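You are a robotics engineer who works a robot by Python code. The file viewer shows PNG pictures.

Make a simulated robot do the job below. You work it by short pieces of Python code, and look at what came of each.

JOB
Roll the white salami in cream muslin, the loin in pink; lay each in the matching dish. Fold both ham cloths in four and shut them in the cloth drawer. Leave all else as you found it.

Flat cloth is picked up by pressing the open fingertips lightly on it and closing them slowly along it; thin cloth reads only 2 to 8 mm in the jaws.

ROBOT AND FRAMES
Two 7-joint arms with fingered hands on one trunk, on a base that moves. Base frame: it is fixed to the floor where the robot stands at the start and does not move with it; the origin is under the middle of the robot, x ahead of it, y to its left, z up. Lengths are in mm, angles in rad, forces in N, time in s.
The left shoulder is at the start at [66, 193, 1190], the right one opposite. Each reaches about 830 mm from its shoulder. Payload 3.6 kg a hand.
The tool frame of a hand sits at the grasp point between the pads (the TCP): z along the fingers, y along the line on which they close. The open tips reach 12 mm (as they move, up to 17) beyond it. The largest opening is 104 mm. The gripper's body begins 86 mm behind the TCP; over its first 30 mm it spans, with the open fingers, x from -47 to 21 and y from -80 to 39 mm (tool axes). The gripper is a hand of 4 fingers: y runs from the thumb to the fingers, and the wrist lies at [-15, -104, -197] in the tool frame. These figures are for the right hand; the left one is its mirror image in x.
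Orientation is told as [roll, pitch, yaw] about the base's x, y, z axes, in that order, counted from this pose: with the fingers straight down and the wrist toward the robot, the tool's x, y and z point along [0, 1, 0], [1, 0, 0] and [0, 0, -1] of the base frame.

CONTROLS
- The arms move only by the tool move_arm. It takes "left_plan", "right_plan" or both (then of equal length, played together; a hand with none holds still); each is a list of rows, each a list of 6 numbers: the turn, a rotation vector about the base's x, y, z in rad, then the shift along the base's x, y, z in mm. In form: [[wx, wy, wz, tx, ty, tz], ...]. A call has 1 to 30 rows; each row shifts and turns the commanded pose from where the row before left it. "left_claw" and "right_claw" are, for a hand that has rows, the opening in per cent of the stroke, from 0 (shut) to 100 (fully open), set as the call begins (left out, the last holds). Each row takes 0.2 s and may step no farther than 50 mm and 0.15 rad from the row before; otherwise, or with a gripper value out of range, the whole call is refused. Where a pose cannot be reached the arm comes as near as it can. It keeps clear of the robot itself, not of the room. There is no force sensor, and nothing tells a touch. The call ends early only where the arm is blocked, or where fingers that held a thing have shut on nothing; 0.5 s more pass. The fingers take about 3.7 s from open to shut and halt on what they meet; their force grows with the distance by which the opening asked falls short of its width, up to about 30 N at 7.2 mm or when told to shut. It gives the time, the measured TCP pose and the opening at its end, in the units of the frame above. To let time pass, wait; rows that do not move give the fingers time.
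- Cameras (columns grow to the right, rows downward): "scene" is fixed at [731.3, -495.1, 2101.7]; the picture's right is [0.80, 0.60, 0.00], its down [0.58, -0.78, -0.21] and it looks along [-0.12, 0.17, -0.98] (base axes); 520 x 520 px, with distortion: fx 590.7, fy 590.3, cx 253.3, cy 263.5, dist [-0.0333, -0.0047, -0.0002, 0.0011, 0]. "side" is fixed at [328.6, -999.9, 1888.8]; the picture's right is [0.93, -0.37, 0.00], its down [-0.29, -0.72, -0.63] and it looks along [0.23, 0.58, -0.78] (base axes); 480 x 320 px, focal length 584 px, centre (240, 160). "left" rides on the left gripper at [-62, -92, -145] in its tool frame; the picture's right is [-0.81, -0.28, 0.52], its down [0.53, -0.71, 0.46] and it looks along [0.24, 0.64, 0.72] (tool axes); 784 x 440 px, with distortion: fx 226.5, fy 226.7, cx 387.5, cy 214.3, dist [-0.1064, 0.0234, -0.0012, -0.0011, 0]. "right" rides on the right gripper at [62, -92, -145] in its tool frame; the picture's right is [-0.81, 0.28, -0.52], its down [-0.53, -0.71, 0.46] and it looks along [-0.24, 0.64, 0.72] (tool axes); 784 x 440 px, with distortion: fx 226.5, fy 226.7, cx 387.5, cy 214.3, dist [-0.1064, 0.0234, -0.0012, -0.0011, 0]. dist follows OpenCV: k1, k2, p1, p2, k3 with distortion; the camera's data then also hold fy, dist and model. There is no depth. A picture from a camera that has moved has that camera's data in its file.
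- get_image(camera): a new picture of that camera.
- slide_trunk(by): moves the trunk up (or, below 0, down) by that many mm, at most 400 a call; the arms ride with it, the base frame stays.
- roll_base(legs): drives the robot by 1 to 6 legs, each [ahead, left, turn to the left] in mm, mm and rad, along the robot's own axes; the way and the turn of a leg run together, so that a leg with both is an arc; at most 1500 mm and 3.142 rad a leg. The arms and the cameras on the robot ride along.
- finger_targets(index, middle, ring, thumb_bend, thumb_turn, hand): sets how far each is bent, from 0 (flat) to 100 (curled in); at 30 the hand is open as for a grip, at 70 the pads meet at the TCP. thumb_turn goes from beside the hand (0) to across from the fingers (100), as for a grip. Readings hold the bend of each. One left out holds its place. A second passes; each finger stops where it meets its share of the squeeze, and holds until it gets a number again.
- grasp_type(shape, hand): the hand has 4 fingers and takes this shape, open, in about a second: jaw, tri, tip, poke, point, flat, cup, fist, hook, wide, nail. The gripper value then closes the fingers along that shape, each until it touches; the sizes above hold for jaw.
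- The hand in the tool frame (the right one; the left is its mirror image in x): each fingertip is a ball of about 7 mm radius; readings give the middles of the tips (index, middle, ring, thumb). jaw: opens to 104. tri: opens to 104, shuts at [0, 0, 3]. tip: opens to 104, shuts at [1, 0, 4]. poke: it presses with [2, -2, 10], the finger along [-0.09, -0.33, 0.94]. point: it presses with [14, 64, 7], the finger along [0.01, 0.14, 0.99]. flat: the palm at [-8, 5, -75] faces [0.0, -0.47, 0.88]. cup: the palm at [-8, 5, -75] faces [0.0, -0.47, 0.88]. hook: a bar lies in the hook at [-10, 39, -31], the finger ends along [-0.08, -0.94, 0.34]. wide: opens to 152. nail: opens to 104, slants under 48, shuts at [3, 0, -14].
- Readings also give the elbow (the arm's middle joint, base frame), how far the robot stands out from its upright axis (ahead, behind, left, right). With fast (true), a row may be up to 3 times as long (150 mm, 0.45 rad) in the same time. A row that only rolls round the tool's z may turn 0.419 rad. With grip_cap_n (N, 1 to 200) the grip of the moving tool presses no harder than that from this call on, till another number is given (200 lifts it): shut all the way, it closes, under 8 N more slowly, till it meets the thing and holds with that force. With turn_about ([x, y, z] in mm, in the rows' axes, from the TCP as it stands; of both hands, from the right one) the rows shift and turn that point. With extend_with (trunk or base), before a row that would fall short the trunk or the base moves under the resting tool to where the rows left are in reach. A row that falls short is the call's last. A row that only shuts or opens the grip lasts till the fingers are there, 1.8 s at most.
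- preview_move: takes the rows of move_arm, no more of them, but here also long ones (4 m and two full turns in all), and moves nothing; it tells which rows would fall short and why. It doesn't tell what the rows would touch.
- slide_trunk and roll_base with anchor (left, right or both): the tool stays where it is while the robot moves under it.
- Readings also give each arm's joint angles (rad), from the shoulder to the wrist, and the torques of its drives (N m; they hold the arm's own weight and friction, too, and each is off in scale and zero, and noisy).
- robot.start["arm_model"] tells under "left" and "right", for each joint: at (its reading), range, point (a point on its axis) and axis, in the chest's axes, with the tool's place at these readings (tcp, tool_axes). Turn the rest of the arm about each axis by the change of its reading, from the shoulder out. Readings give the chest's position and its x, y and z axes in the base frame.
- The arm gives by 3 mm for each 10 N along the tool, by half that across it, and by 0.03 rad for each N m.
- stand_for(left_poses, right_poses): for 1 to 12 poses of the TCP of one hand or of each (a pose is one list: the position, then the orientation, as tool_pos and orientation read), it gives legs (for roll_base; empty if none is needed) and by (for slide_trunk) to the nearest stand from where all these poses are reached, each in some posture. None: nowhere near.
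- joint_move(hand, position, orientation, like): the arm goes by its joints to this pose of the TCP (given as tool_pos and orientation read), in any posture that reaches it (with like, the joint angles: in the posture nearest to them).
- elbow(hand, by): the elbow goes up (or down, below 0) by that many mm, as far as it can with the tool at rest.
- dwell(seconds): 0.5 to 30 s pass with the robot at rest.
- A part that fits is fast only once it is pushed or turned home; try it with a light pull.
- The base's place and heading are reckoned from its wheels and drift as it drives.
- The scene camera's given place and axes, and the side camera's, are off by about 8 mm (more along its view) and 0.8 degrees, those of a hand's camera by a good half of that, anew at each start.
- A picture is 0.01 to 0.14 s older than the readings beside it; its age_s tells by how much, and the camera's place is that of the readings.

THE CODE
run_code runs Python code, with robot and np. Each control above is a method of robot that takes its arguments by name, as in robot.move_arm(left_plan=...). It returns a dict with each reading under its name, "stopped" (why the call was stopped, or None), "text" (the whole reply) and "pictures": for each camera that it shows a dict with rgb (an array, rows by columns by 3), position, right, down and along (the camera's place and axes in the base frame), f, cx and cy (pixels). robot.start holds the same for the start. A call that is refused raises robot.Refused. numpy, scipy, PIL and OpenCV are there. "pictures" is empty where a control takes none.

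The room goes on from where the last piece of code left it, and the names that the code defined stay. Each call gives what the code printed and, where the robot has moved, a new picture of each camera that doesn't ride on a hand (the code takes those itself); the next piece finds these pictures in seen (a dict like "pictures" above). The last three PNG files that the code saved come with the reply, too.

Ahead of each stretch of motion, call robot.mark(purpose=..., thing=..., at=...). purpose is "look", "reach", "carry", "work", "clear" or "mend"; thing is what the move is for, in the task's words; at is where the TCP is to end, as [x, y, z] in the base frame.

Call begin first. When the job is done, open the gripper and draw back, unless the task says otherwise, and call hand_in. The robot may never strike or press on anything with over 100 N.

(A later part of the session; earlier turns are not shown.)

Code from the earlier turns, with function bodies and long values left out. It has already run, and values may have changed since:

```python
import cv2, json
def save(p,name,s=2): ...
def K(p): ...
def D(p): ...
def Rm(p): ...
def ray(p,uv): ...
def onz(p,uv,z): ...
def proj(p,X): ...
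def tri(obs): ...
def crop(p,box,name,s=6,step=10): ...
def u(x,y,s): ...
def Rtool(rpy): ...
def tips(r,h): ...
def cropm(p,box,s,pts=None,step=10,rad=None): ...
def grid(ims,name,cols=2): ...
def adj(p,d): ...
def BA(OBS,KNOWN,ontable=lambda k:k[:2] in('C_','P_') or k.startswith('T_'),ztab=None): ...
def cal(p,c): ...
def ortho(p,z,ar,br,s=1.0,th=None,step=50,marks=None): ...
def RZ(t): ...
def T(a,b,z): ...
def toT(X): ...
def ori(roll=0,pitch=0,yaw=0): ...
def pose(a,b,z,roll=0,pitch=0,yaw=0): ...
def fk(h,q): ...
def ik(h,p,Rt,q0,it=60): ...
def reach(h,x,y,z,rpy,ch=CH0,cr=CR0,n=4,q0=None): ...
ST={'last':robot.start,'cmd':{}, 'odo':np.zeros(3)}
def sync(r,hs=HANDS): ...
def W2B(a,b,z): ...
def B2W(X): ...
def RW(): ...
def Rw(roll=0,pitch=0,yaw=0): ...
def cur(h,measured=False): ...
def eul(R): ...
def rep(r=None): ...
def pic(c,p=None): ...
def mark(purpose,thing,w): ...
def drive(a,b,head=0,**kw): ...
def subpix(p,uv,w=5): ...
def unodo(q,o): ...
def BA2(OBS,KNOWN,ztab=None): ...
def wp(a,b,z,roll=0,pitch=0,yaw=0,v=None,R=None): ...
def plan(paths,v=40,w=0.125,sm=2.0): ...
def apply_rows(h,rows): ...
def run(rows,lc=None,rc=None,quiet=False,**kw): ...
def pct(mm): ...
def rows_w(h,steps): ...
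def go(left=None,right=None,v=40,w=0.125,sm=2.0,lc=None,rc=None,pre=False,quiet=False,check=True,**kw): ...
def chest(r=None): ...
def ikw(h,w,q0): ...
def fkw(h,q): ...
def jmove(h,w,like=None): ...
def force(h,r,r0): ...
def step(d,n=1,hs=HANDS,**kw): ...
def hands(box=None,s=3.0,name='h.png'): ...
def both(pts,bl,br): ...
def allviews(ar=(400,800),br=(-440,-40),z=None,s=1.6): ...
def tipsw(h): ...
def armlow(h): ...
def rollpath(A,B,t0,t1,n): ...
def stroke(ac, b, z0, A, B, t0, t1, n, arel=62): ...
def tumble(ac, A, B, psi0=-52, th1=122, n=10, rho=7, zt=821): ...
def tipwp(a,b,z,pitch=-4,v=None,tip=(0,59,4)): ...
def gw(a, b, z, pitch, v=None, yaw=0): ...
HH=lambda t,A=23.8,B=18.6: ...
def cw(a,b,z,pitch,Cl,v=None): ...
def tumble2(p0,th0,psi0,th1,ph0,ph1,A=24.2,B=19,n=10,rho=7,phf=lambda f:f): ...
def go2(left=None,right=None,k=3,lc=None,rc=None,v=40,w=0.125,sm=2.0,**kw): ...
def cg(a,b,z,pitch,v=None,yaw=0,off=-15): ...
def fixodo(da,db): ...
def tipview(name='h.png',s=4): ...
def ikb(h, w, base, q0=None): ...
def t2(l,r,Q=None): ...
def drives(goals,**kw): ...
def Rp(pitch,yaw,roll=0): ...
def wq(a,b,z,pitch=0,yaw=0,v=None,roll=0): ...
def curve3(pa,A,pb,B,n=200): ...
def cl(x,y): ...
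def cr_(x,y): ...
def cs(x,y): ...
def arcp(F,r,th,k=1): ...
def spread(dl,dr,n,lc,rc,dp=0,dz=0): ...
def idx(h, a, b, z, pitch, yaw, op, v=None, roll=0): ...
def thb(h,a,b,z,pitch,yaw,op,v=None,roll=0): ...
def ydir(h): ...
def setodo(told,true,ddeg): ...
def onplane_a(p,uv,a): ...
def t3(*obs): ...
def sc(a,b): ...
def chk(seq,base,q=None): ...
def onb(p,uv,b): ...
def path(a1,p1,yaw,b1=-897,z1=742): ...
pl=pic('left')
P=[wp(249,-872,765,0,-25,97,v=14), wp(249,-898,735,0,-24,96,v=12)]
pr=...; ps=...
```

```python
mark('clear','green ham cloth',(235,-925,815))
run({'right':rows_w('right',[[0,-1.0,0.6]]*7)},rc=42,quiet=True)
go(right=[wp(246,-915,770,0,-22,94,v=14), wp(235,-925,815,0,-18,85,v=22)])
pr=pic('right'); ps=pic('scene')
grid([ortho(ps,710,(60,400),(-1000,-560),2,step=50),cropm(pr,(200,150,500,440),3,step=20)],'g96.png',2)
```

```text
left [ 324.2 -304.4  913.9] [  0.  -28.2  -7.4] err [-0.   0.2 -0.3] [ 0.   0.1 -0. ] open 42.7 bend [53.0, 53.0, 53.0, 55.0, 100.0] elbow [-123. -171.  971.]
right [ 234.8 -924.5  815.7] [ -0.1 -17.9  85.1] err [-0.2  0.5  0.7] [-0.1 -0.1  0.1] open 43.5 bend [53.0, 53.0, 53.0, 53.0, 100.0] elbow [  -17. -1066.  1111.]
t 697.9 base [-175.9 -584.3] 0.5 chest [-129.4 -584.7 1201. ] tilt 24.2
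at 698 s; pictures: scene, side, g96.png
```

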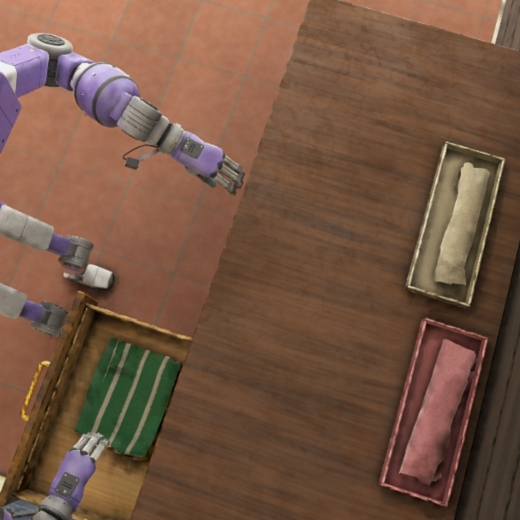

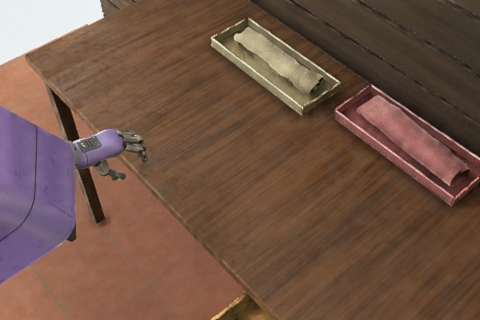

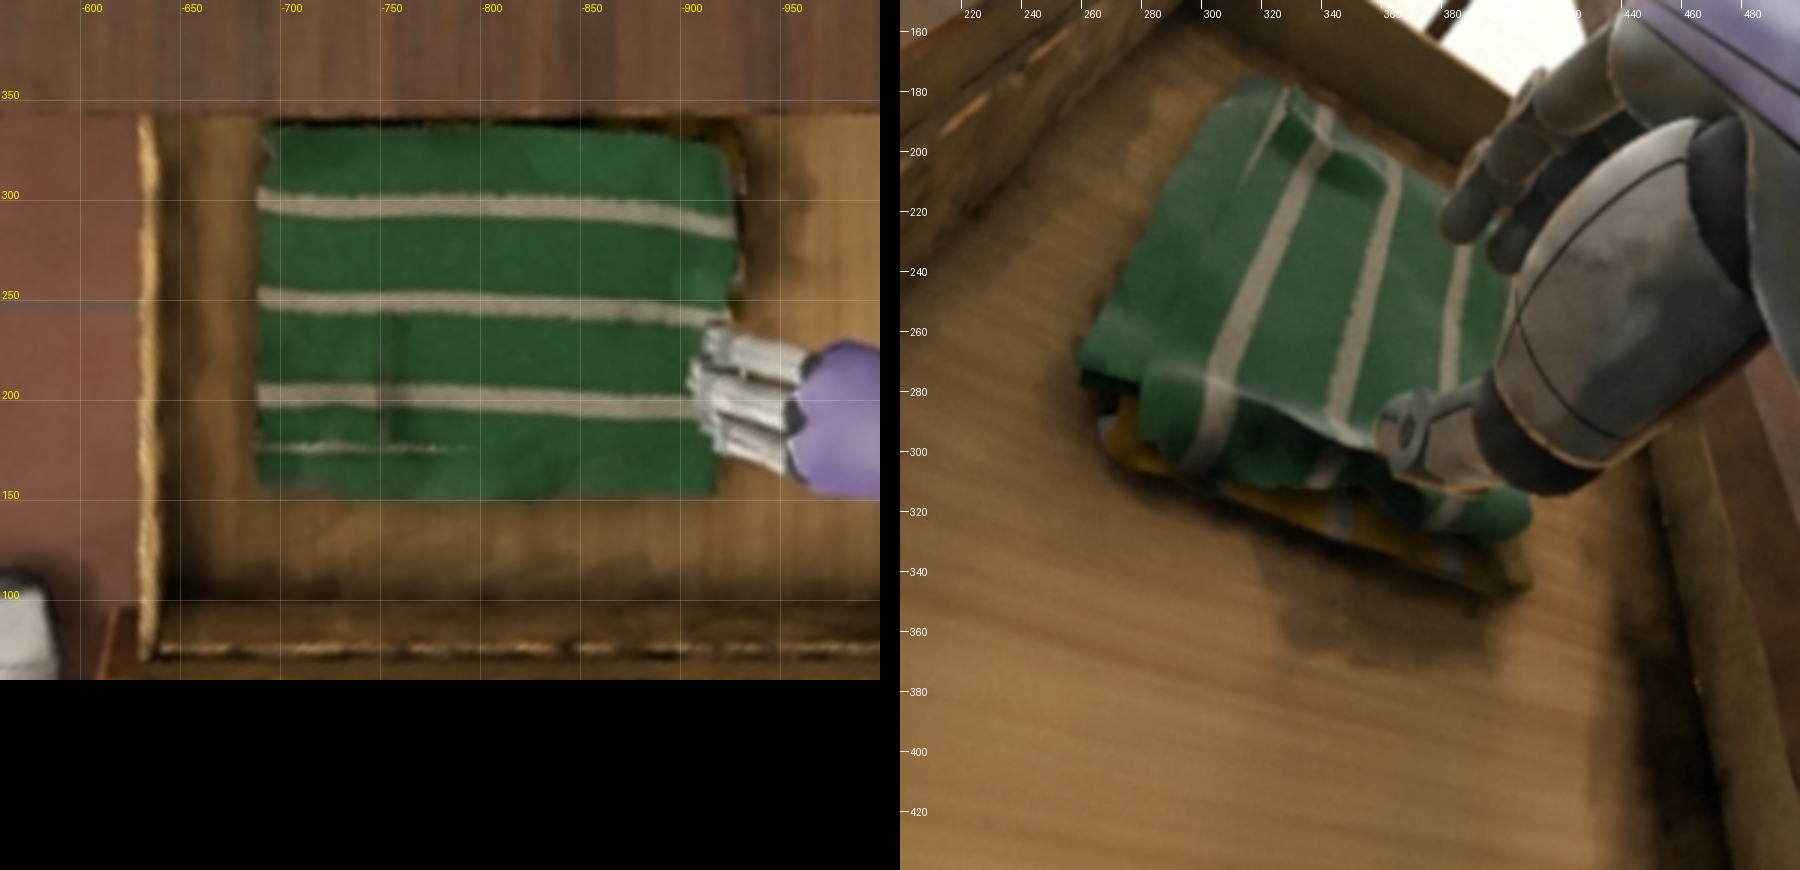

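```python
def sp(a,b,z=710): return tuple(proj(ps,T(a,b,z))[0])
print('near-left stripe end',t3((pr,(342,185)),(ps,sp(202,-689))))
print('2nd stripe end',t3((pr,(365,203)),(ps,sp(250,-690))))
print('G3',t3((pr,(331,178)),(ps,sp(178,-689))))
print('hem corner at fold',t3((pr,(259,267)),(ps,sp(154,-915))))
from PIL import Image, ImageEnhance
im=cropm(pr,(240,150,440,360),4.5,step=10)
arr=np.array(im).astype(float)/255
Image.fromarray((arr**0.6*255).astype(np.uint8)).save('z97.png')
print('2nd stripe at fold',t3((pr,(346,293)),(ps,sp(241,-918))))
```

```text
near-left stripe end (array([ 202.6, -689.2,  708.1]), array([1.1, 1.1]))
2nd stripe end (array([ 252.5, -691.3,  703.1]), array([4., 4.]))
G3 (array([ 179.5, -689.3,  709. ]), array([1.7, 1.7]))
hem corner at fold (array([ 158.5, -913.3,  722.9]), array([1.1, 1.1]))
2nd stripe at fold (array([ 244.2, -912.4,  736.9]), array([2.8, 2.8]))
at 698 s; pictures: z97.png
```

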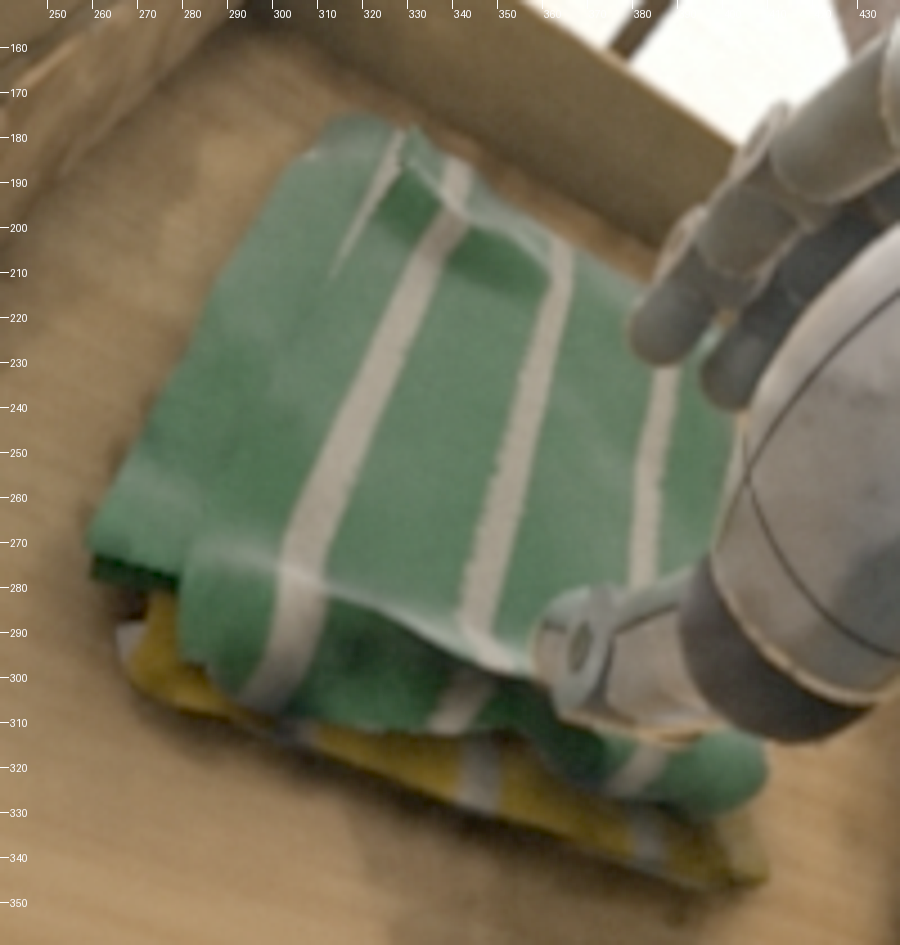

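```python
mark('work','green ham cloth (press the fold flat)',(243,-903,711))
P=[wp(232,-912,808,0,-8,45), wp(241,-903,775,0,0,5), wp(243,-903,745,0,0,2,v=15), wp(243,-903,712,0,0,2,v=8)]
if go(right=P,pre=True):
    go(right=P,rc=78,w=0.14)
    print(tipsw('right'))
    pr=pic('right'); ps=pic('scene')
    im=cropm(pr,(240,100,520,400),3,step=20)
    im=Image.fromarray(((np.array(im)/255.)**0.65*255).astype(np.uint8))
    grid([ortho(ps,710,(60,400),(-1000,-560),2,step=50),im],'g98.png',2)
```

```text
20 rows: every row is in reach
left [ 324.2 -304.5  914.1] [  0.  -28.3  -7.4] err [-0.1  0.1 -0.1] [0. 0. 0.] open 42.7 bend [53.0, 53.0, 53.0, 55.0, 100.0] elbow [-123. -171.  971.]
right [ 242.7 -901.7  712.1] [0.3 0.  2.3] err [-0.3  1.3  0.1] [0.3 0.  0.3] open 82.1 bend [39.0, 39.0, 39.0, 38.0, 99.0] elbow [  -45. -1064.  1082.]
t 702.2 base [-175.9 -584.3] 0.5 chest [-129.5 -584.6 1201.1] tilt 24.2
[[ 290.2 -893.7  708.2]
 [ 290.1 -910.1  708.9]
 [ 291.8 -928.1  712.4]
 [ 194.2 -903.5  708.7]]
at 702 s; pictures: scene, side, g98.png
```

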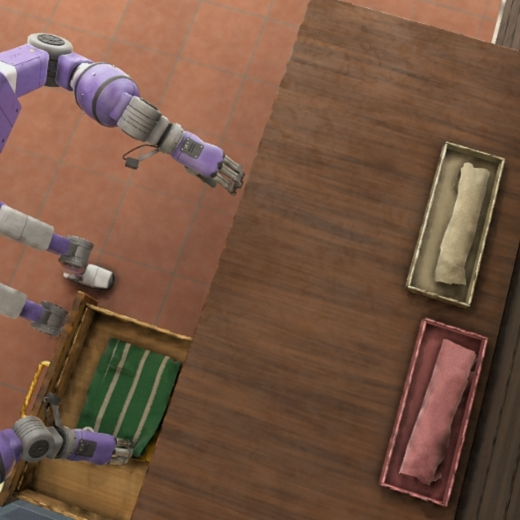

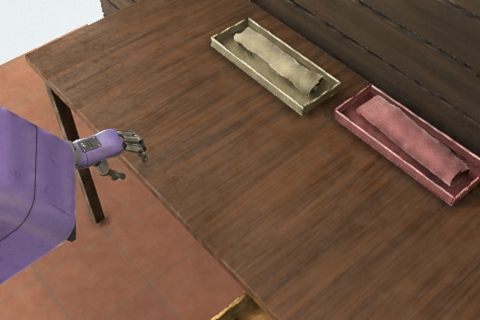

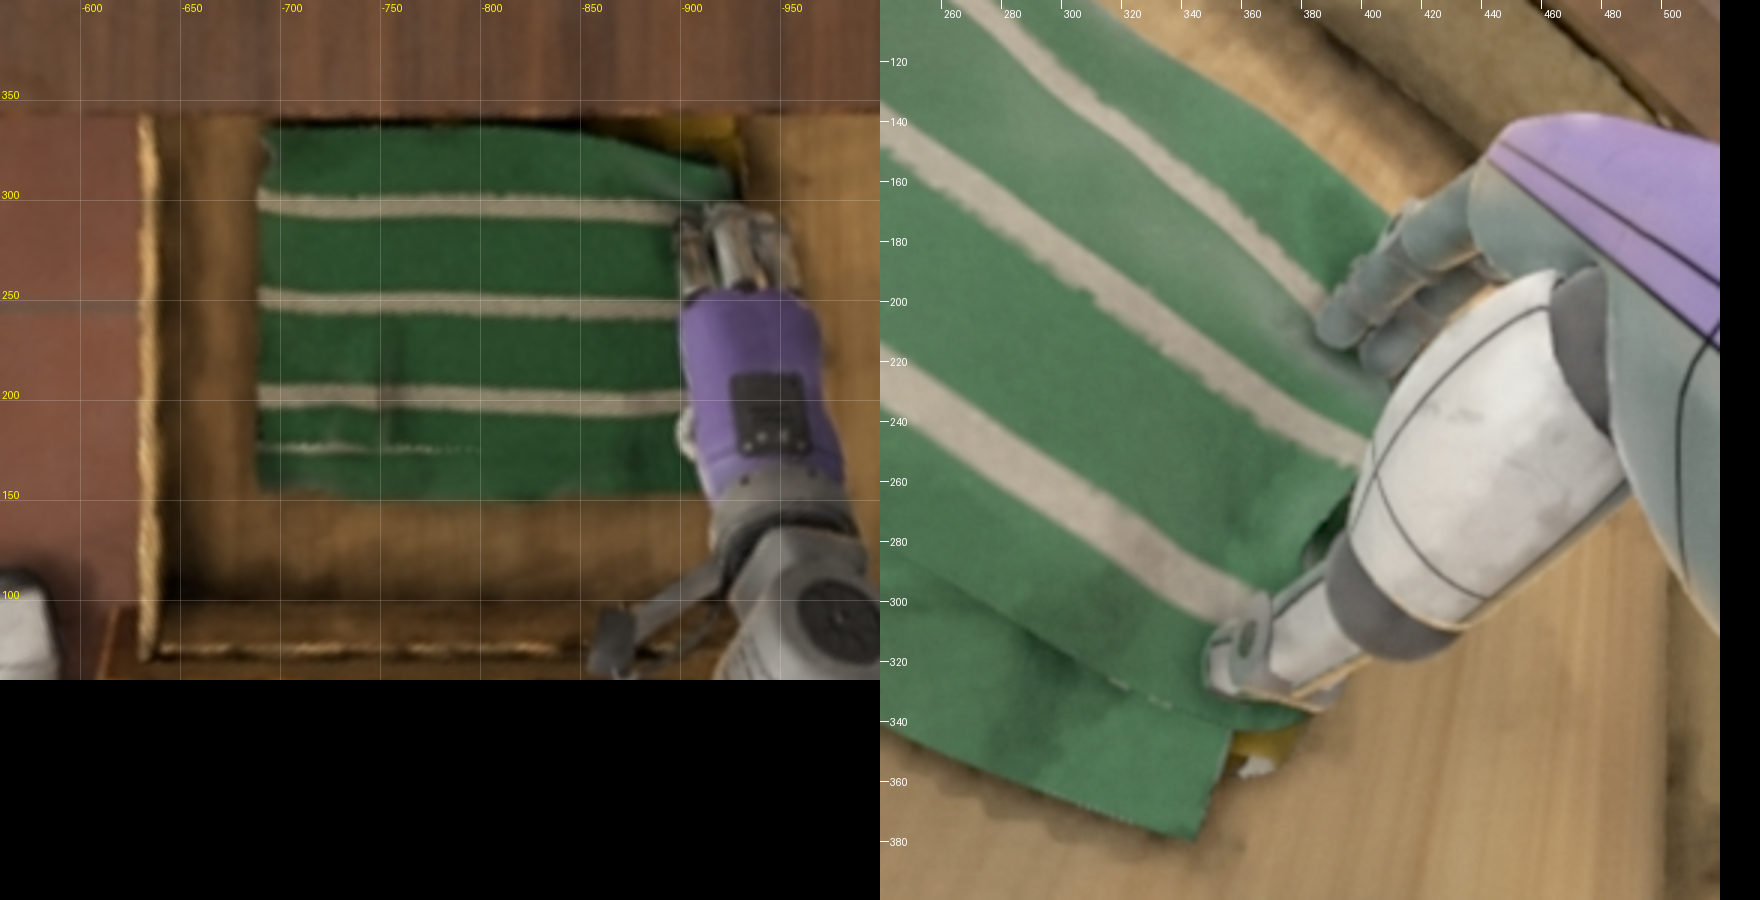

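```python
go(right=[wp(243,-903,704.5,0,0,2,v=4)])
mark('clear','green ham cloth',(225,-895,815))
go(right=[wp(242,-903,760,0,0,2,v=18), wp(215,-895,820,0,-10,4,v=28)])
pr=pic('right'); ps=pic('scene')
im=cropm(pr,(230,150,480,400),3.4,step=20)
im=Image.fromarray(((np.array(im)/255.)**0.65*255).astype(np.uint8))
grid([ortho(ps,710,(0,400),(-1000,-560),2,step=50),im],'g99.png',2)
for pit,yw in [(-30,5),(-40,5),(-30,20)]:
    print(pit,yw)
    go(right=[wp(100,-870,822,0,(pit-10)/2,yw), wp(32,-862,810,0,pit,yw), wp(32,-862,764,0,pit,yw), wp(200,-862,762,0,pit-10,yw), wp(356,-862,758,0,-50,yw)],pre=True)
```

```text
left [ 324.1 -304.4  914. ] [  0.  -28.3  -7.4] err [-0.1  0.3 -0.2] [0. 0. 0.] open 42.7 bend [53.0, 53.0, 53.0, 55.0, 100.0] elbow [-123. -171.  971.]
right [ 242.8 -902.4  705.6] [ 0.3 -0.1  2.3] err [-0.2  0.6  1.1] [ 0.3 -0.1  0.3] open 82.1 bend [39.0, 39.0, 39.0, 38.0, 99.0] elbow [  -44. -1062.  1078.]
t 703.6 base [-175.9 -584.3] 0.5 chest [-129.7 -584.5 1201.1] tilt 24.2
left [ 324.2 -304.5  914. ] [  0.  -28.2  -7.4] err [-0.1  0.1 -0.2] [ 0.   0.1 -0. ] open 42.7 bend [53.0, 53.0, 53.0, 55.0, 100.0] elbow [-123. -171.  971.]
right [ 214.7 -893.4  820.4] [ -0.1 -10.2   3.9] err [-0.3  1.6  0.4] [-0.1 -0.2 -0.1] open 82.4 bend [39.0, 39.0, 39.0, 38.0, 99.0] elbow [  -84. -1088.  1164.]
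t 705.8 base [-175.9 -584.3] 0.5 chest [-129.5 -584.6 1201. ] tilt 24.2
-30 5
16 rows: every row is in reach
-40 5
17 rows: every row is in reach
-30 20
16 rows: every row is in reach
at 706 s; pictures: scene, side, g99.png
```

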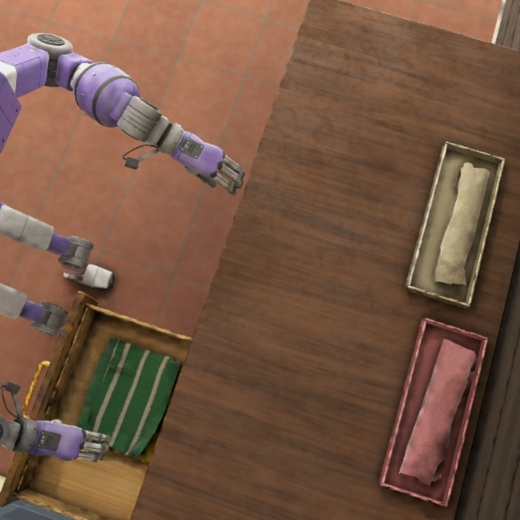

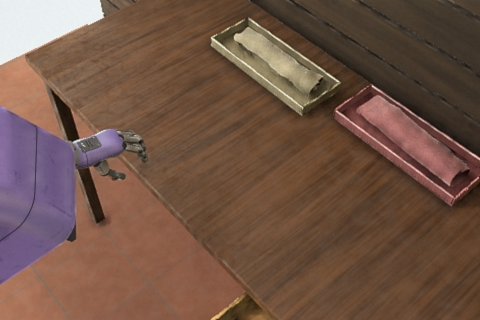

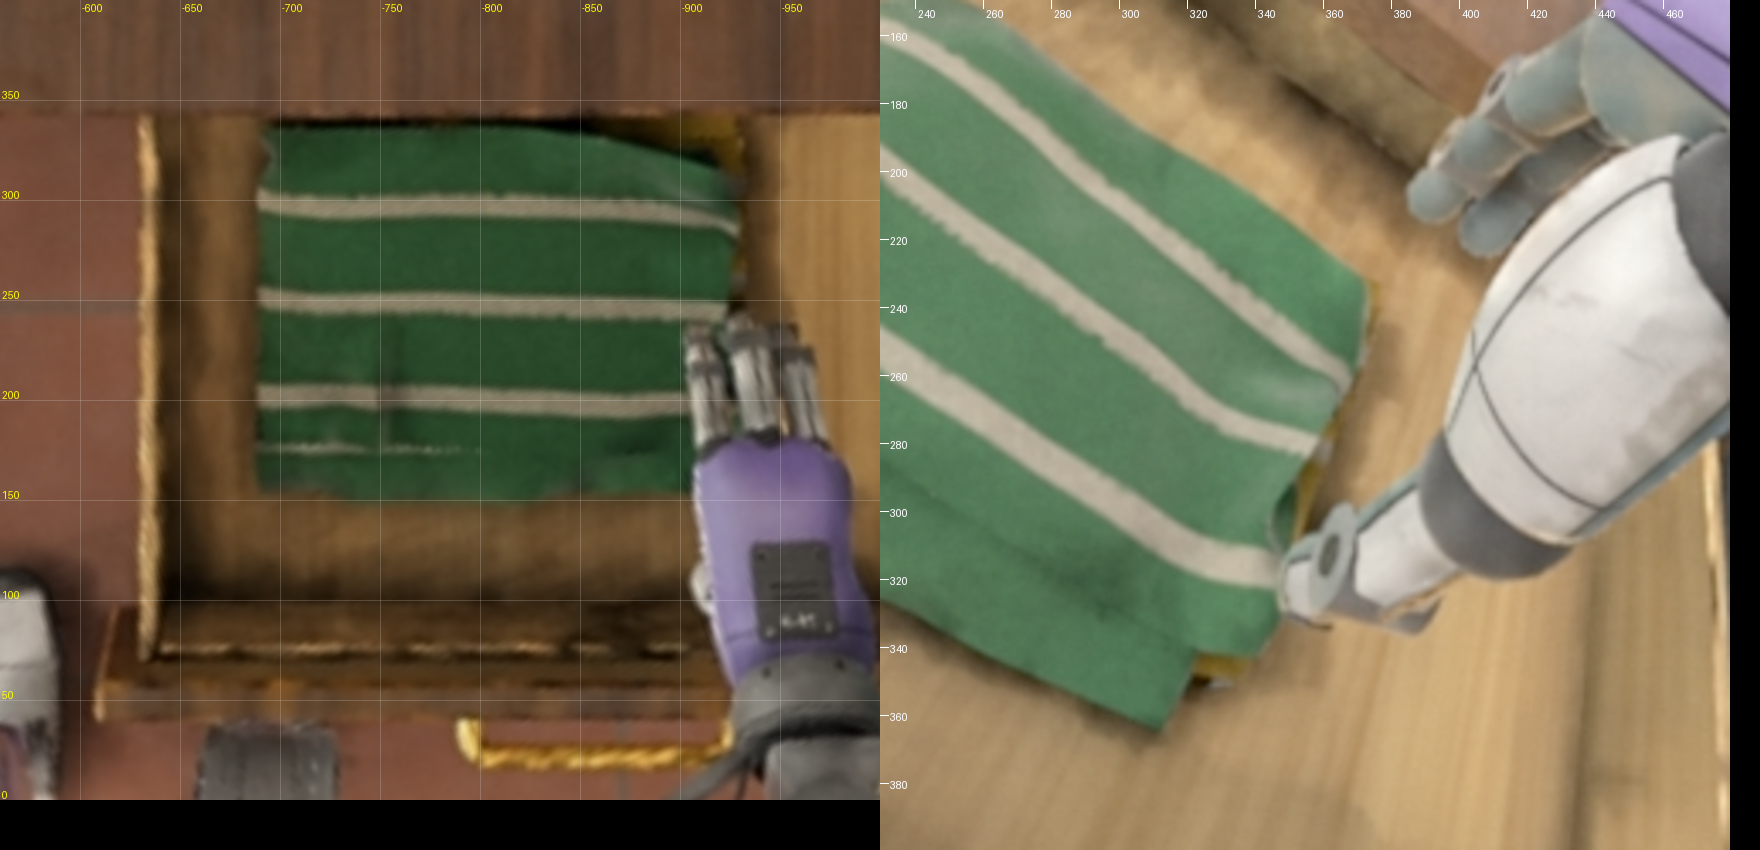

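```python
print('2nd stripe end',t3((pr,(359,280)),(ps,sp(244,-921))))
print('3rd stripe end',t3((pr,(365,264)),(ps,sp(285,-929))))
print('far corner',t3((pr,(372,233)),(ps,sp(314,-922))))
print('hem corner',t3((pr,(312,364)),(ps,sp(154,-915))))
save(pr,'r100.png',2)
for uv in [sp(42,-700,710),sp(42,-900,710),sp(60,-700,710)]:
    print(np.round(toT(onz(ps,uv,783))))
print('handle',np.round(toT(onz(ps,sp(22,-860),723))))
def chk2(seq,q=None):
    for w in seq:
        q,ep,er,P=ikb('right',w,(-175.9,-584.3,0.5),q)
        print(np.round(w[0]),'err',round(ep,1),'q',np.round(q,2),'elbow',np.round(P[3]),'wrist',np.round(P[5]))
chk2([wp(100,-870,822,0,-25,5), wp(32,-862,810,0,-38,5), wp(32,-862,764,0,-40,5), wp(200,-862,762,0,-45,5), wp(356,-862,758,0,-50,5)])
print(robot.start['arm_model']['right']['range'])
```

```text
2nd stripe end (array([ 247.9, -915. ,  725.5]), array([3.7, 3.7]))
3rd stripe end (array([ 285.9, -922.7,  707.9]), array([6.6, 6.6]))
far corner (array([ 318.3, -910.1,  730.8]), array([8.7, 8.7]))
hem corner (array([ 155.3, -910.4,  709.9]), array([4.7, 4.7]))
[  67. -700.  783.]
[  67. -890.  783.]
[  84. -700.  783.]
handle [  27. -859.  723.]
[ 100. -870.  822.] err 0.1 q [ 0.5  1.6 -1.5  2.4 -1.1 -1.1  2.2] elbow [ -103. -1090.  1174.] wrist [ -76. -901.  957.]
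[  32. -862.  810.] err 0.0 q [ 0.3  1.4 -1.7  2.2 -1.6 -1.5  2.3] elbow [ -119. -1081.  1117.] wrist [-170. -895.  901.]
[  32. -862.  764.] err 0.0 q [ 0.3  1.3 -1.6  2.  -1.6 -1.5  2.4] elbow [ -122. -1067.  1075.] wrist [-173. -895.  848.]
[ 200. -862.  762.] err 0.0 q [ 0.6  1.2 -1.5  1.9 -1.4 -1.2  2.4] elbow [  -80. -1058.  1057.] wrist [ -11. -896.  828.]
[ 356. -862.  758.] err 0.0 q [ 0.9  1.  -1.4  1.5 -1.4 -0.9  2.5] elbow [  -20. -1018.  1013.] wrist [ 140. -896.  805.]
[[-1.15192, 2.96706], [-0.40143, 2.56563], [-2.56563, 2.56563], [0.03491, 2.51327], [-2.86234, 2.86234], [-2.00713, 2.00713], [-3.00197, 3.00197]]
at 706 s; pictures: r100.png
```

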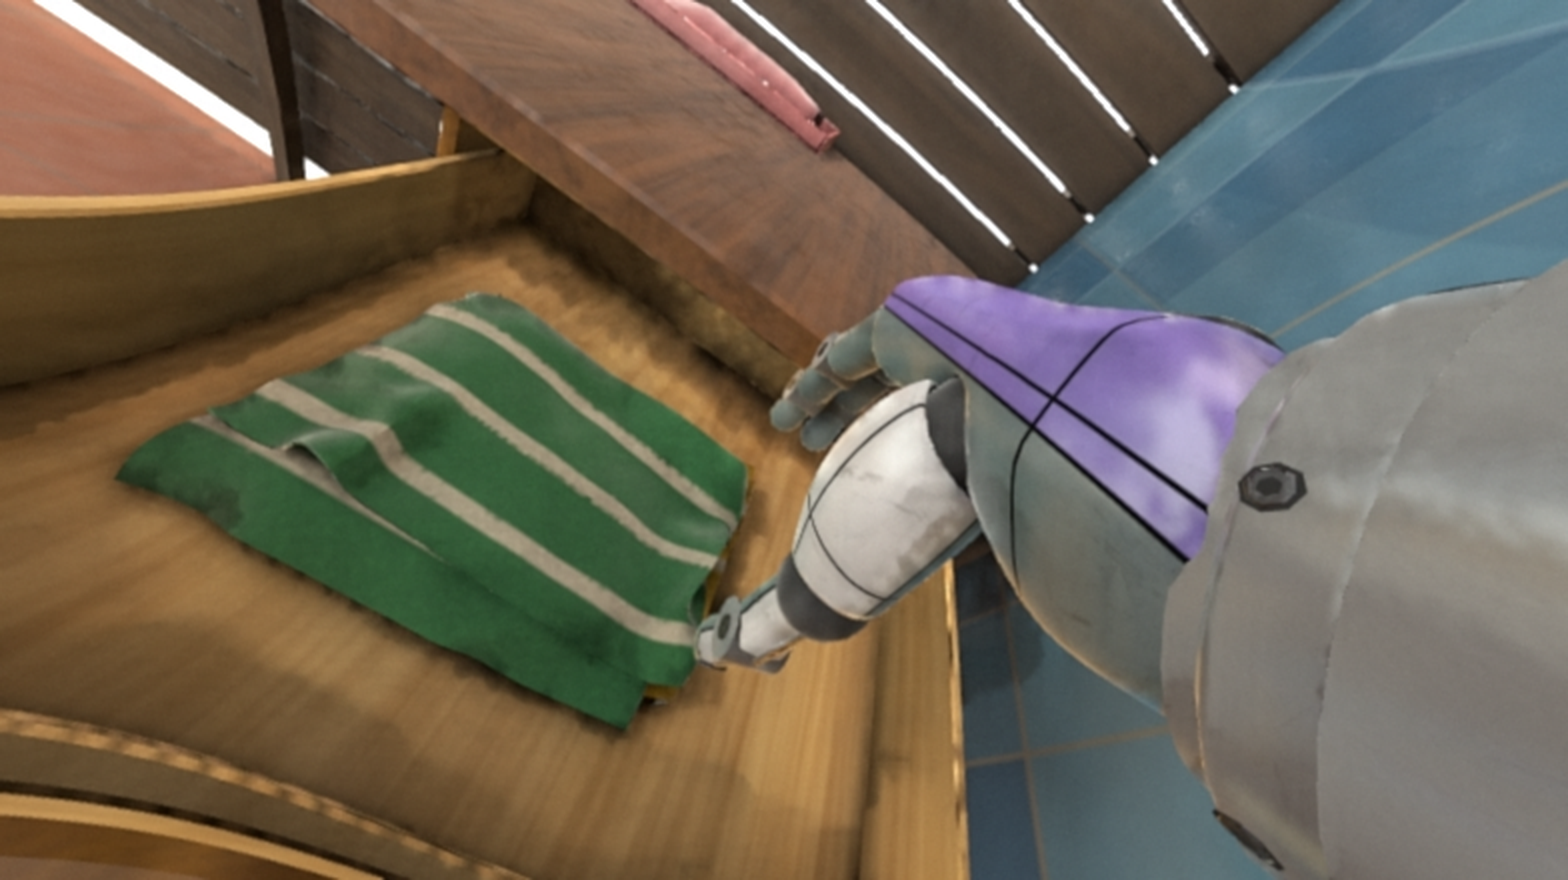

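```python
mark('reach','cloth drawer (front)',(45,-978,745))
P=[wp(110,-945,824,0,-28,5), wp(34,-975,812,0,-42,5), wp(30,-978,760,0,-47,5,v=25), wp(44,-978,745,0,-48,5,v=12)]
chk2(P+[wp(200,-978,742,0,-52,5),wp(350,-978,738,0,-55,5)])
if go(right=P+[wp(200,-978,742,0,-52,5),wp(352,-978,738,0,-55,5)],pre=True):
    go(right=P,rc=0,v=30)
    print(tipsw('right'))
    pr=pic('right'); save(pr,'r101.png',2)
```

```text
[ 110. -945.  824.] err 0.0 q [ 0.6  1.7 -1.6  2.2 -1.3 -1.   2.6] elbow [ -109. -1090.  1213.] wrist [ -73. -976.  949.]
[  34. -975.  812.] err 0.0 q [ 0.5  1.6 -1.8  1.9 -1.6 -1.6  2.7] elbow [ -113. -1089.  1160.] wrist [ -173. -1008.   889.]
[  30. -978.  760.] err 0.2 q [ 0.5  1.3 -1.8  1.7 -1.6 -1.7  2.8] elbow [ -114. -1074.  1092.] wrist [ -183. -1012.   818.]
[  44. -978.  745.] err 0.0 q [ 0.5  1.3 -1.8  1.6 -1.6 -1.7  2.8] elbow [ -111. -1069.  1077.] wrist [ -170. -1012.   799.]
[ 200. -978.  742.] err 0.0 q [ 0.7  1.2 -1.6  1.5 -1.6 -1.4  2.9] elbow [  -72. -1059.  1061.] wrist [  -18. -1012.   781.]
[ 350. -978.  738.] err 6.0 q [ 0.9  1.  -1.5  1.2 -1.6 -1.1  3. ] elbow [  -16. -1022.  1021.] wrist [  128. -1003.   771.]
19 rows: every row is in reach
left [ 324.2 -304.5  914. ] [  0.  -28.3  -7.4] err [-0.1  0.1 -0.2] [0. 0. 0.] open 42.7 bend [53.0, 53.0, 53.0, 55.0, 100.0] elbow [-123. -171.  972.]
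right [  43.7 -977.   745. ] [  0.1 -47.6   5. ] err [-0.3  1.   0. ] [0.  0.4 0.1] open 0.0 bend [70.0, 71.0, 71.0, 70.0, 100.0] elbow [ -112. -1068.  1078.]
t 708.9 base [-175.9 -584.3] 0.5 chest [-129.9 -584.6 1202.8] tilt 24.1
[[   48.6  -970.4   744.3]
 [   50.7  -987.4   745.8]
 [   49.7 -1004.3   747.4]
 [   39.6  -976.8   736.3]]
at 709 s; pictures: scene, side, r101.png
```

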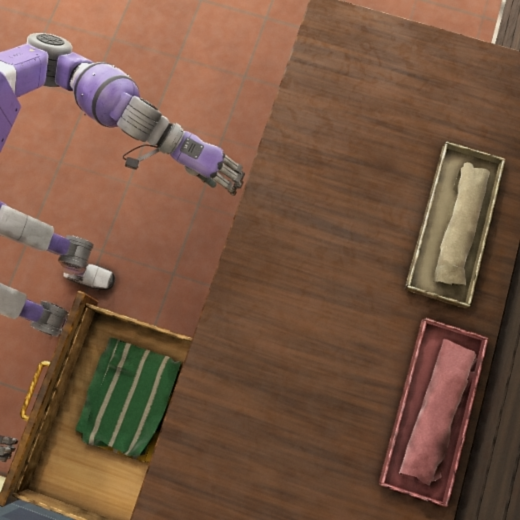

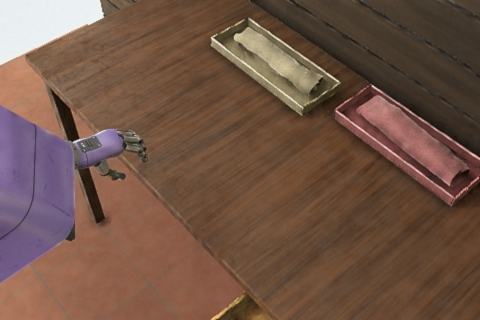

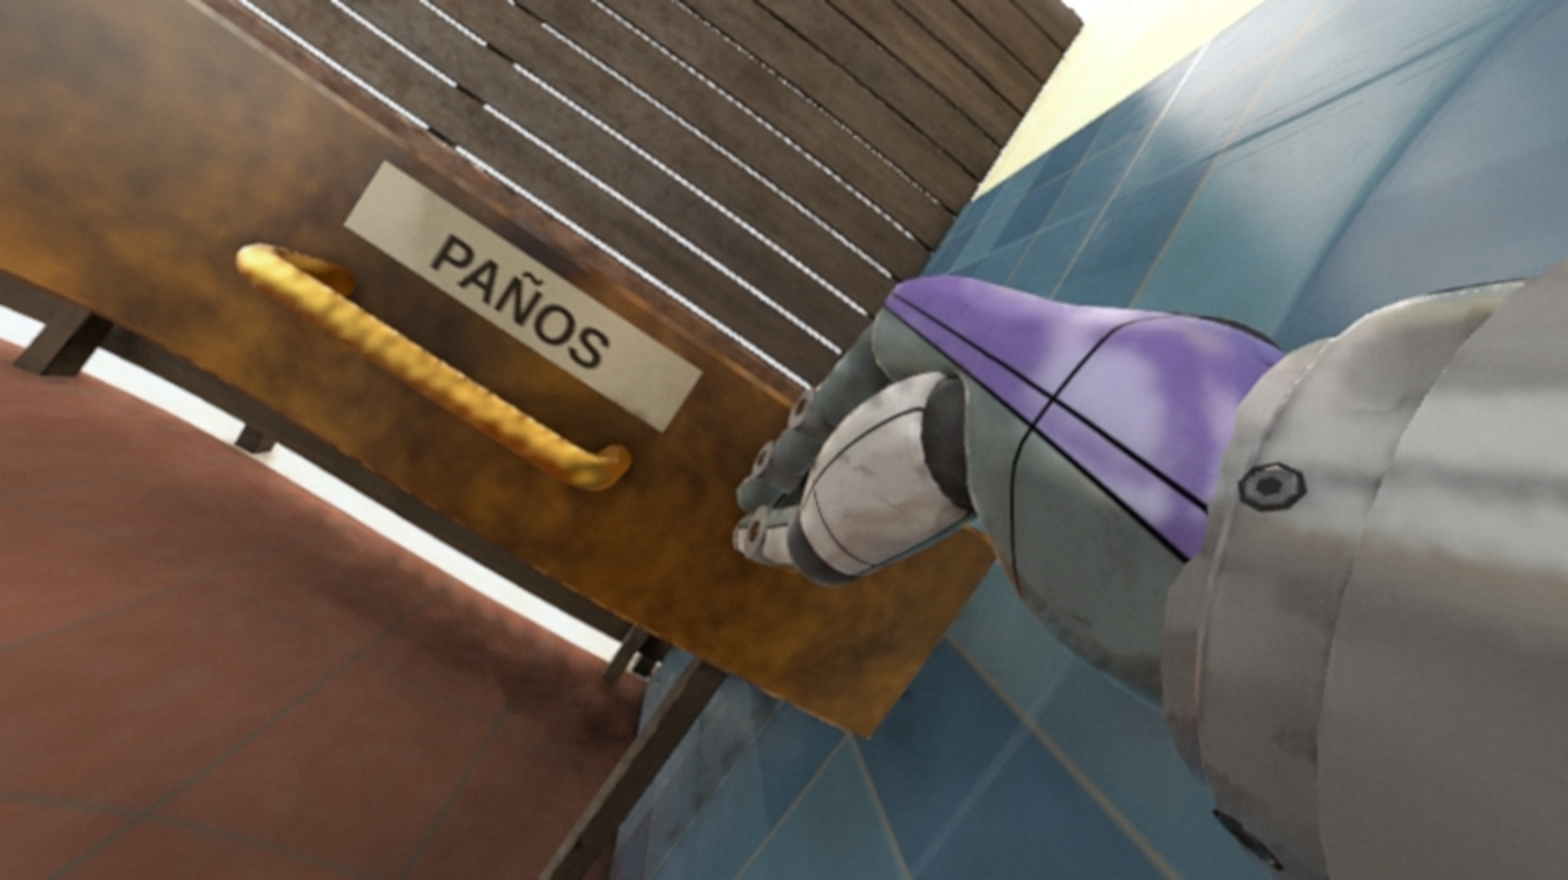

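```python
mark('work','cloth drawer (push shut)',(350,-975,738))
go(right=[wp(62,-978,744,0,-48,5,v=8), wp(200,-976,741,0,-51,7,v=20), wp(300,-975,739,0,-53,8,v=20), wp(334,-975,738,0,-53,8,v=10)],sm=3)
print(tipsw('right'))
pr=pic('right'); pl=pic('left'); ps=pic('scene')
save(pr,'r102.png',2)
grid([ortho(ps,723,(200,420),(-1120,-560),1.8,step=50),cropm(pl,(580,100,784,260),4,step=20)],'g102.png',2)
```

```text
21 rows: right hand would fall short: row 17, 20 (row 17: joint 7 at its end (1 is at the shoulder); short by 5.0 mm and 0.0 rad; another posture of the arm reaches the last pose; with extend_with the robot looks for a place from which the rows are in reach)
Traceback (most recent call last):
  File "code255", line 2, in <module>
    go(right=[wp(62,-978,744,0,-48,5,v=8), wp(200,-976,741,0,-51,7,v=20), wp(300,-975,739,0,-53,8,v=20), wp(334,-975,738,0,-53,8,v=10)],sm=3)
    ~~^^^^^^^^^^^^^^^^^^^^^^^^^^^^^^^^^^^^^^^^^^^^^^^^^^^^^^^^^^^^^^^^^^^^^^^^^^^^^^^^^^^^^^^^^^^^^^^^^^^^^^^^^^^^^^^^^^^^^^^^^^^^^^^^^^^^^^^
  File "code19", line 18, in go
    if 'every row is in reach' not in txt: print(N,'rows:',txt);raise RuntimeError('preview says short; nothing moved')
                                                                ^^^^^^^^^^^^^^^^^^^^^^^^^^^^^^^^^^^^^^^^^^^^^^^^^^^^^^^
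RuntimeError: preview says short; nothing moved
at 709 s; pictures: scene, side
```

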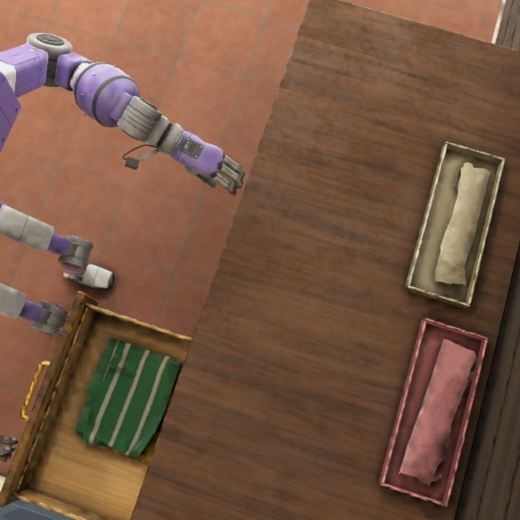

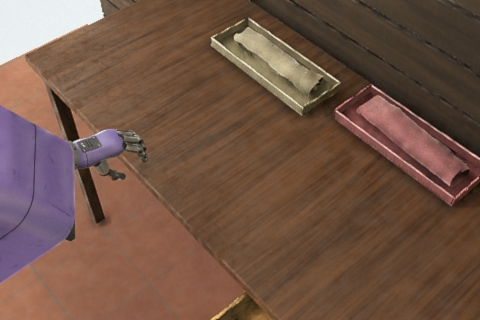

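```python
print(np.round(ST['last']['right_joint angles'],2))
for roll,yw in [(0,5),(0,-5),(0,-12),(10,0),(-10,0),(15,5),(-15,5)]:
    P=[wp(62,-978,744,0,-48,5,v=8), wp(200,-978,741,roll*0.7,-51,5+(yw-5)*0.7,v=20), wp(300,-978,739,roll,-53,yw,v=20), wp(354,-978,738,roll,-53,yw,v=10)]
    q=None
    for w in P: q,ep,er,PP=ikb('right',w,(-175.9,-584.3,0.5),q)
    print(roll,yw,round(ep,1),np.round(q,2),np.round(PP[3]),np.round(PP[5]),end=' ')
    go(right=P,sm=3,pre=True)
```

```text
[ 0.5  1.3 -1.8  1.6 -1.6 -1.7  2.8]
0 5 5.2 [ 0.9  1.  -1.5  1.2 -1.6 -1.   3. ] [  -15. -1023.  1025.] [  134. -1004.   778.] 23 rows: every row is in reach
0 -5 0.1 [ 0.9  1.  -1.5  1.2 -1.3 -1.1  2.8] [  -12. -1018.  1020.] [ 133. -974.  773.] 23 rows: every row is in reach
0 -12 0.1 [ 0.9  0.9 -1.5  1.3 -1.2 -1.1  2.7] [  -11. -1014.  1014.] [ 135. -947.  773.] 23 rows: every row is in reach
10 0 17.7 [ 0.8  1.  -1.2  1.2 -1.7 -0.9  3. ] [  -44. -1032.  1024.] [  127. -1008.   791.] 23 rows: right hand would fall short: row 12, 13, 14, 15, 16, 18, 20 (row 12: joint 7 at its end (1 is at the shoulder); short by 4.0 mm and 0.0 rad; another posture of the arm reaches the last pose; with extend_with the robot looks for a place from which the rows are in reach)
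-10 0 0.1 [ 0.9  1.  -1.5  1.3 -1.3 -1.1  2.6] [  -12. -1016.  1017.] [ 134. -959.  773.] 23 rows: every row is in reach
15 5 30.5 [ 1.   1.1 -1.5  1.3 -1.6 -0.9  3. ] [  -27. -1044.  1053.] [  127. -1016.   809.] 23 rows: right hand would fall short: row 9, 10, 11, 12, 13, 14, 15, 16, 17, 19, 22 (row 9: joint 7 at its end (1 is at the shoulder); short by 10.0 mm and 0.017 rad; another posture of the arm reaches the last pose; with extend_with the robot looks for a place from which the rows are in reach)
-15 5 0.1 [ 0.9  1.  -1.5  1.2 -1.3 -1.1  2.6] [  -11. -1015.  1016.] [ 134. -961.  772.] 23 rows: every row is in reach
at 709 s; pictures: scene, side
```

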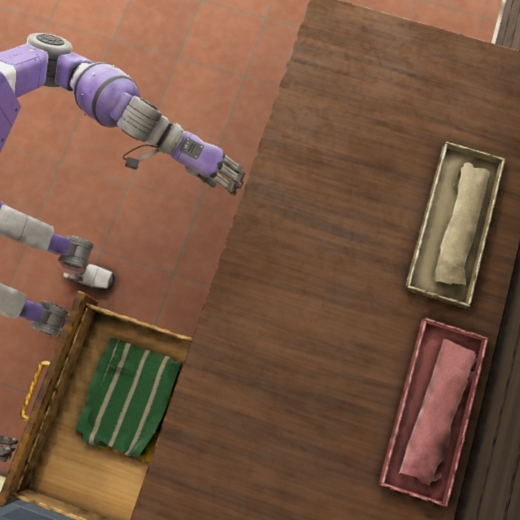

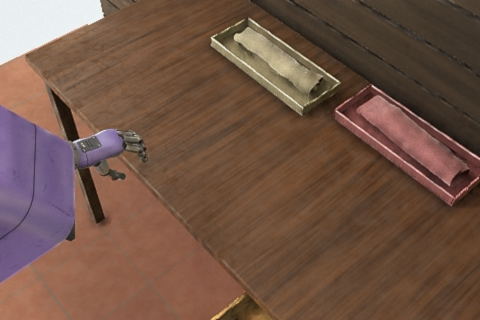

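```python
go(right=[wp(62,-978,744,0,-48,4,v=8), wp(200,-978,741,0,-51,-2,v=20), wp(300,-978,739,0,-53,-4,v=20), wp(334,-978,738,0,-53,-4,v=10)],sm=3)
print(tipsw('right'))
pr=pic('right'); pl=pic('left'); ps=pic('scene')
save(pr,'r102.png',2)
grid([ortho(ps,723,(200,420),(-1120,-560),1.8,step=50),cropm(pl,(580,100,784,260),4,step=20)],'g102.png',2)
```

```text
left [ 324.  -304.6  914.1] [  0.  -28.3  -7.4] err [-0.2  0.1 -0.1] [0. 0. 0.] open 42.7 bend [53.0, 53.0, 53.0, 55.0, 100.0] elbow [-123. -171.  971.]
right [ 333.2 -976.9  738.8] [  0.4 -52.9  -4.1] err [-0.8  1.1  0.8] [0.2 0.1 0.2] open 0.0 bend [71.0, 72.0, 71.0, 68.0, 100.0] elbow [  -24. -1028.  1025.]
t 713.4 base [-175.9 -584.3] 0.5 chest [-129.8 -584.6 1201.5] tilt 24.2
[[  336.2  -969.3   737.2]
 [  336.   -988.6   737.4]
 [  334.7 -1004.8   741.4]
 [  329.5  -977.3   730.6]]
at 713 s; pictures: scene, side, r102.png
```

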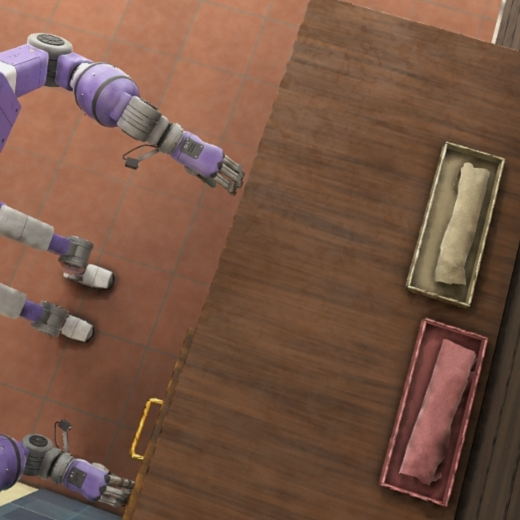

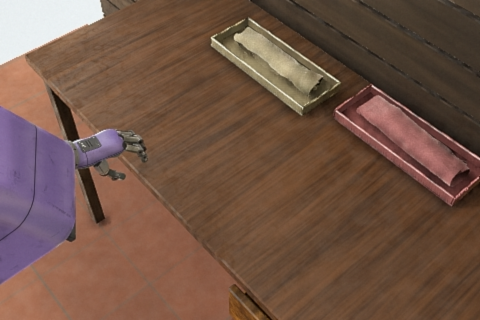

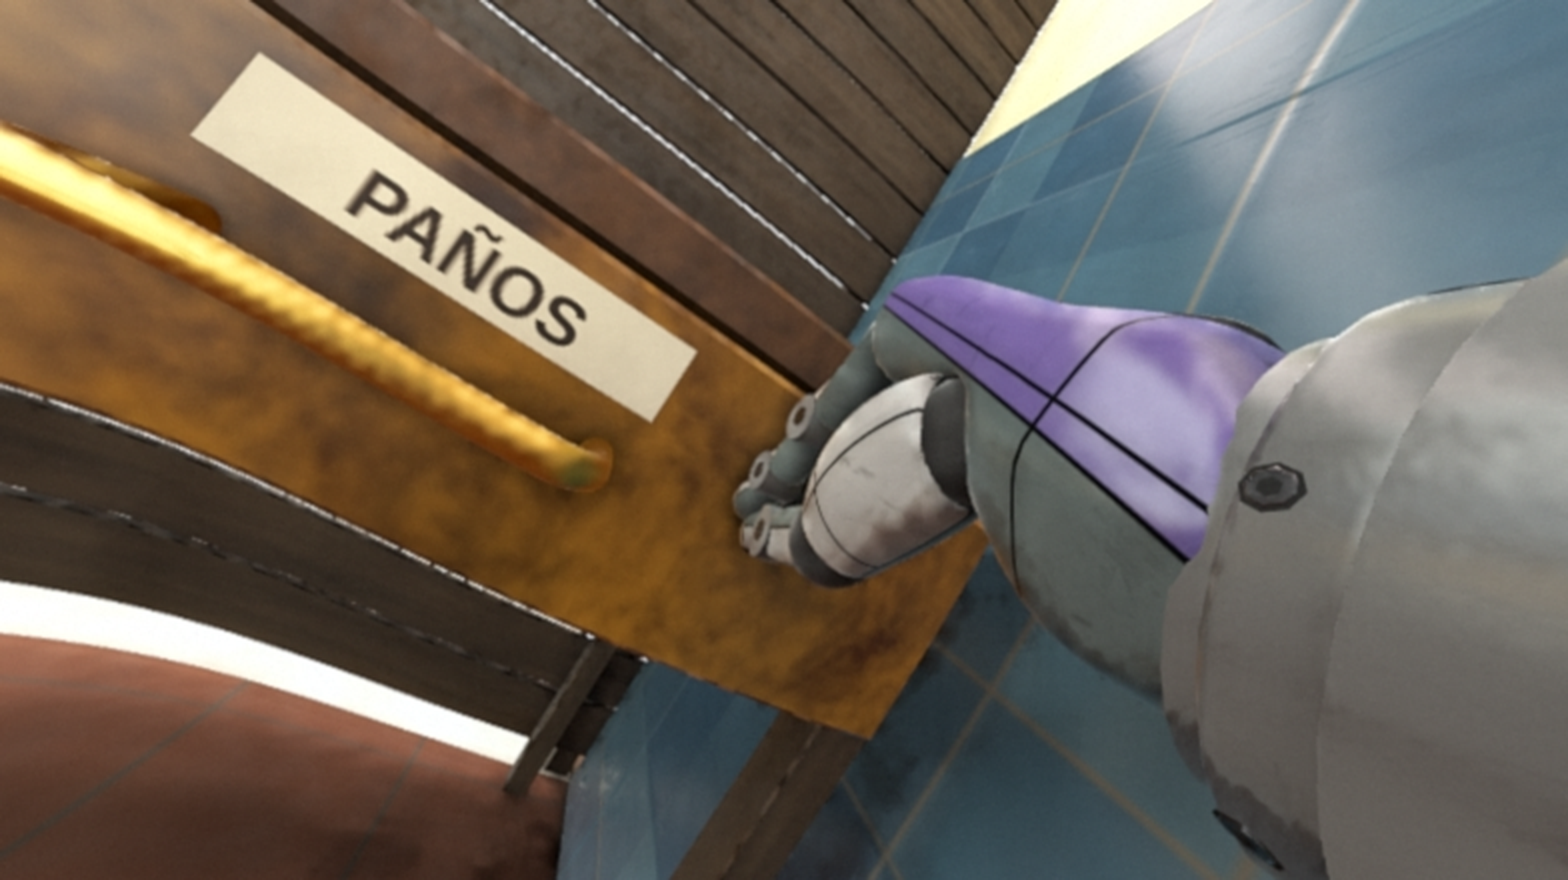

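```python
p0=robot.start['pictures']['scene']
def handle_a(p):
    rgb=p['rgb'].astype(float)
    A=np.arange(280,345,0.5); prof=[]
    for a in A:
        uv=proj(p,[T(a,b,723) for b in np.arange(-900,-825,3.0)])
        v=cv2.remap(rgb.astype(np.float32),uv[:,0].astype(np.float32)[None],uv[:,1].astype(np.float32)[None],cv2.INTER_LINEAR)[0]
        prof.append((v[:,1]-v[:,2]).mean())
    prof=np.array(prof); w=np.clip(prof-(prof.max()+np.median(prof))/2,0,None)
    return (A*w).sum()/w.sum()
import cv2
p0c=dict(ps); p0c['rgb']=p0['rgb']
print(handle_a(p0c),handle_a(ps))
grid([ortho(p0c,723,(250,400),(-1000,-600),2.2,step=50),ortho(ps,723,(250,400),(-1000,-600),2.2,step=50)],'g103.png',2)
```

```text
322.07031186571623 297.9276688101952
at 713 s; pictures: g103.png
```

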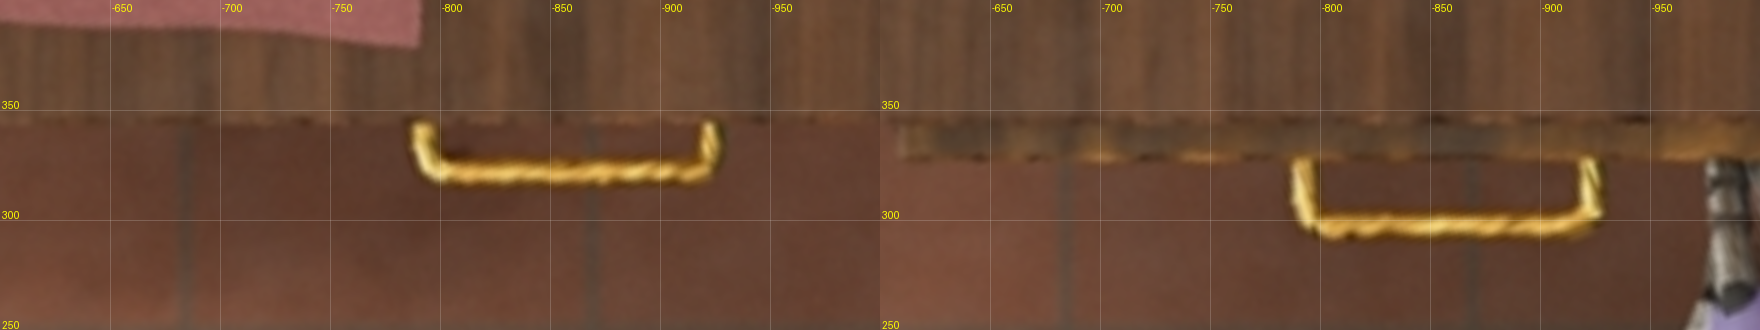

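```python
go(right=[wp(360,-978,731,0,-54,-5,v=5)])
print(tipsw('right'))
ps=pic('scene'); print(handle_a(p0c),handle_a(ps))
```

```text
left [ 323.4 -304.5  914.4] [  0.  -28.3  -7.4] err [-0.8  0.2  0.2] [0. 0. 0.] open 42.7 bend [53.0, 53.0, 53.0, 55.0, 100.0] elbow [-123. -171.  971.]
right [ 357.8 -977.2  732.7] [ -0.1 -53.9  -4.8] err [-2.2  0.8  1.7] [-0.1  0.1  0.1] open 0.0 bend [71.0, 72.0, 71.0, 68.0, 100.0] elbow [   -8. -1012.  1012.]
t 715.2 base [-175.9 -584.3] 0.5 chest [-130.8 -584.5 1202.2] tilt 24.1
[[  359.9  -970.8   729.2]
 [  360.3  -989.    731.4]
 [  358.7 -1005.1   735.5]
 [  354.1  -977.6   724.4]]
322.07031186571623 322.222723574803
at 715 s; pictures: scene, side
```

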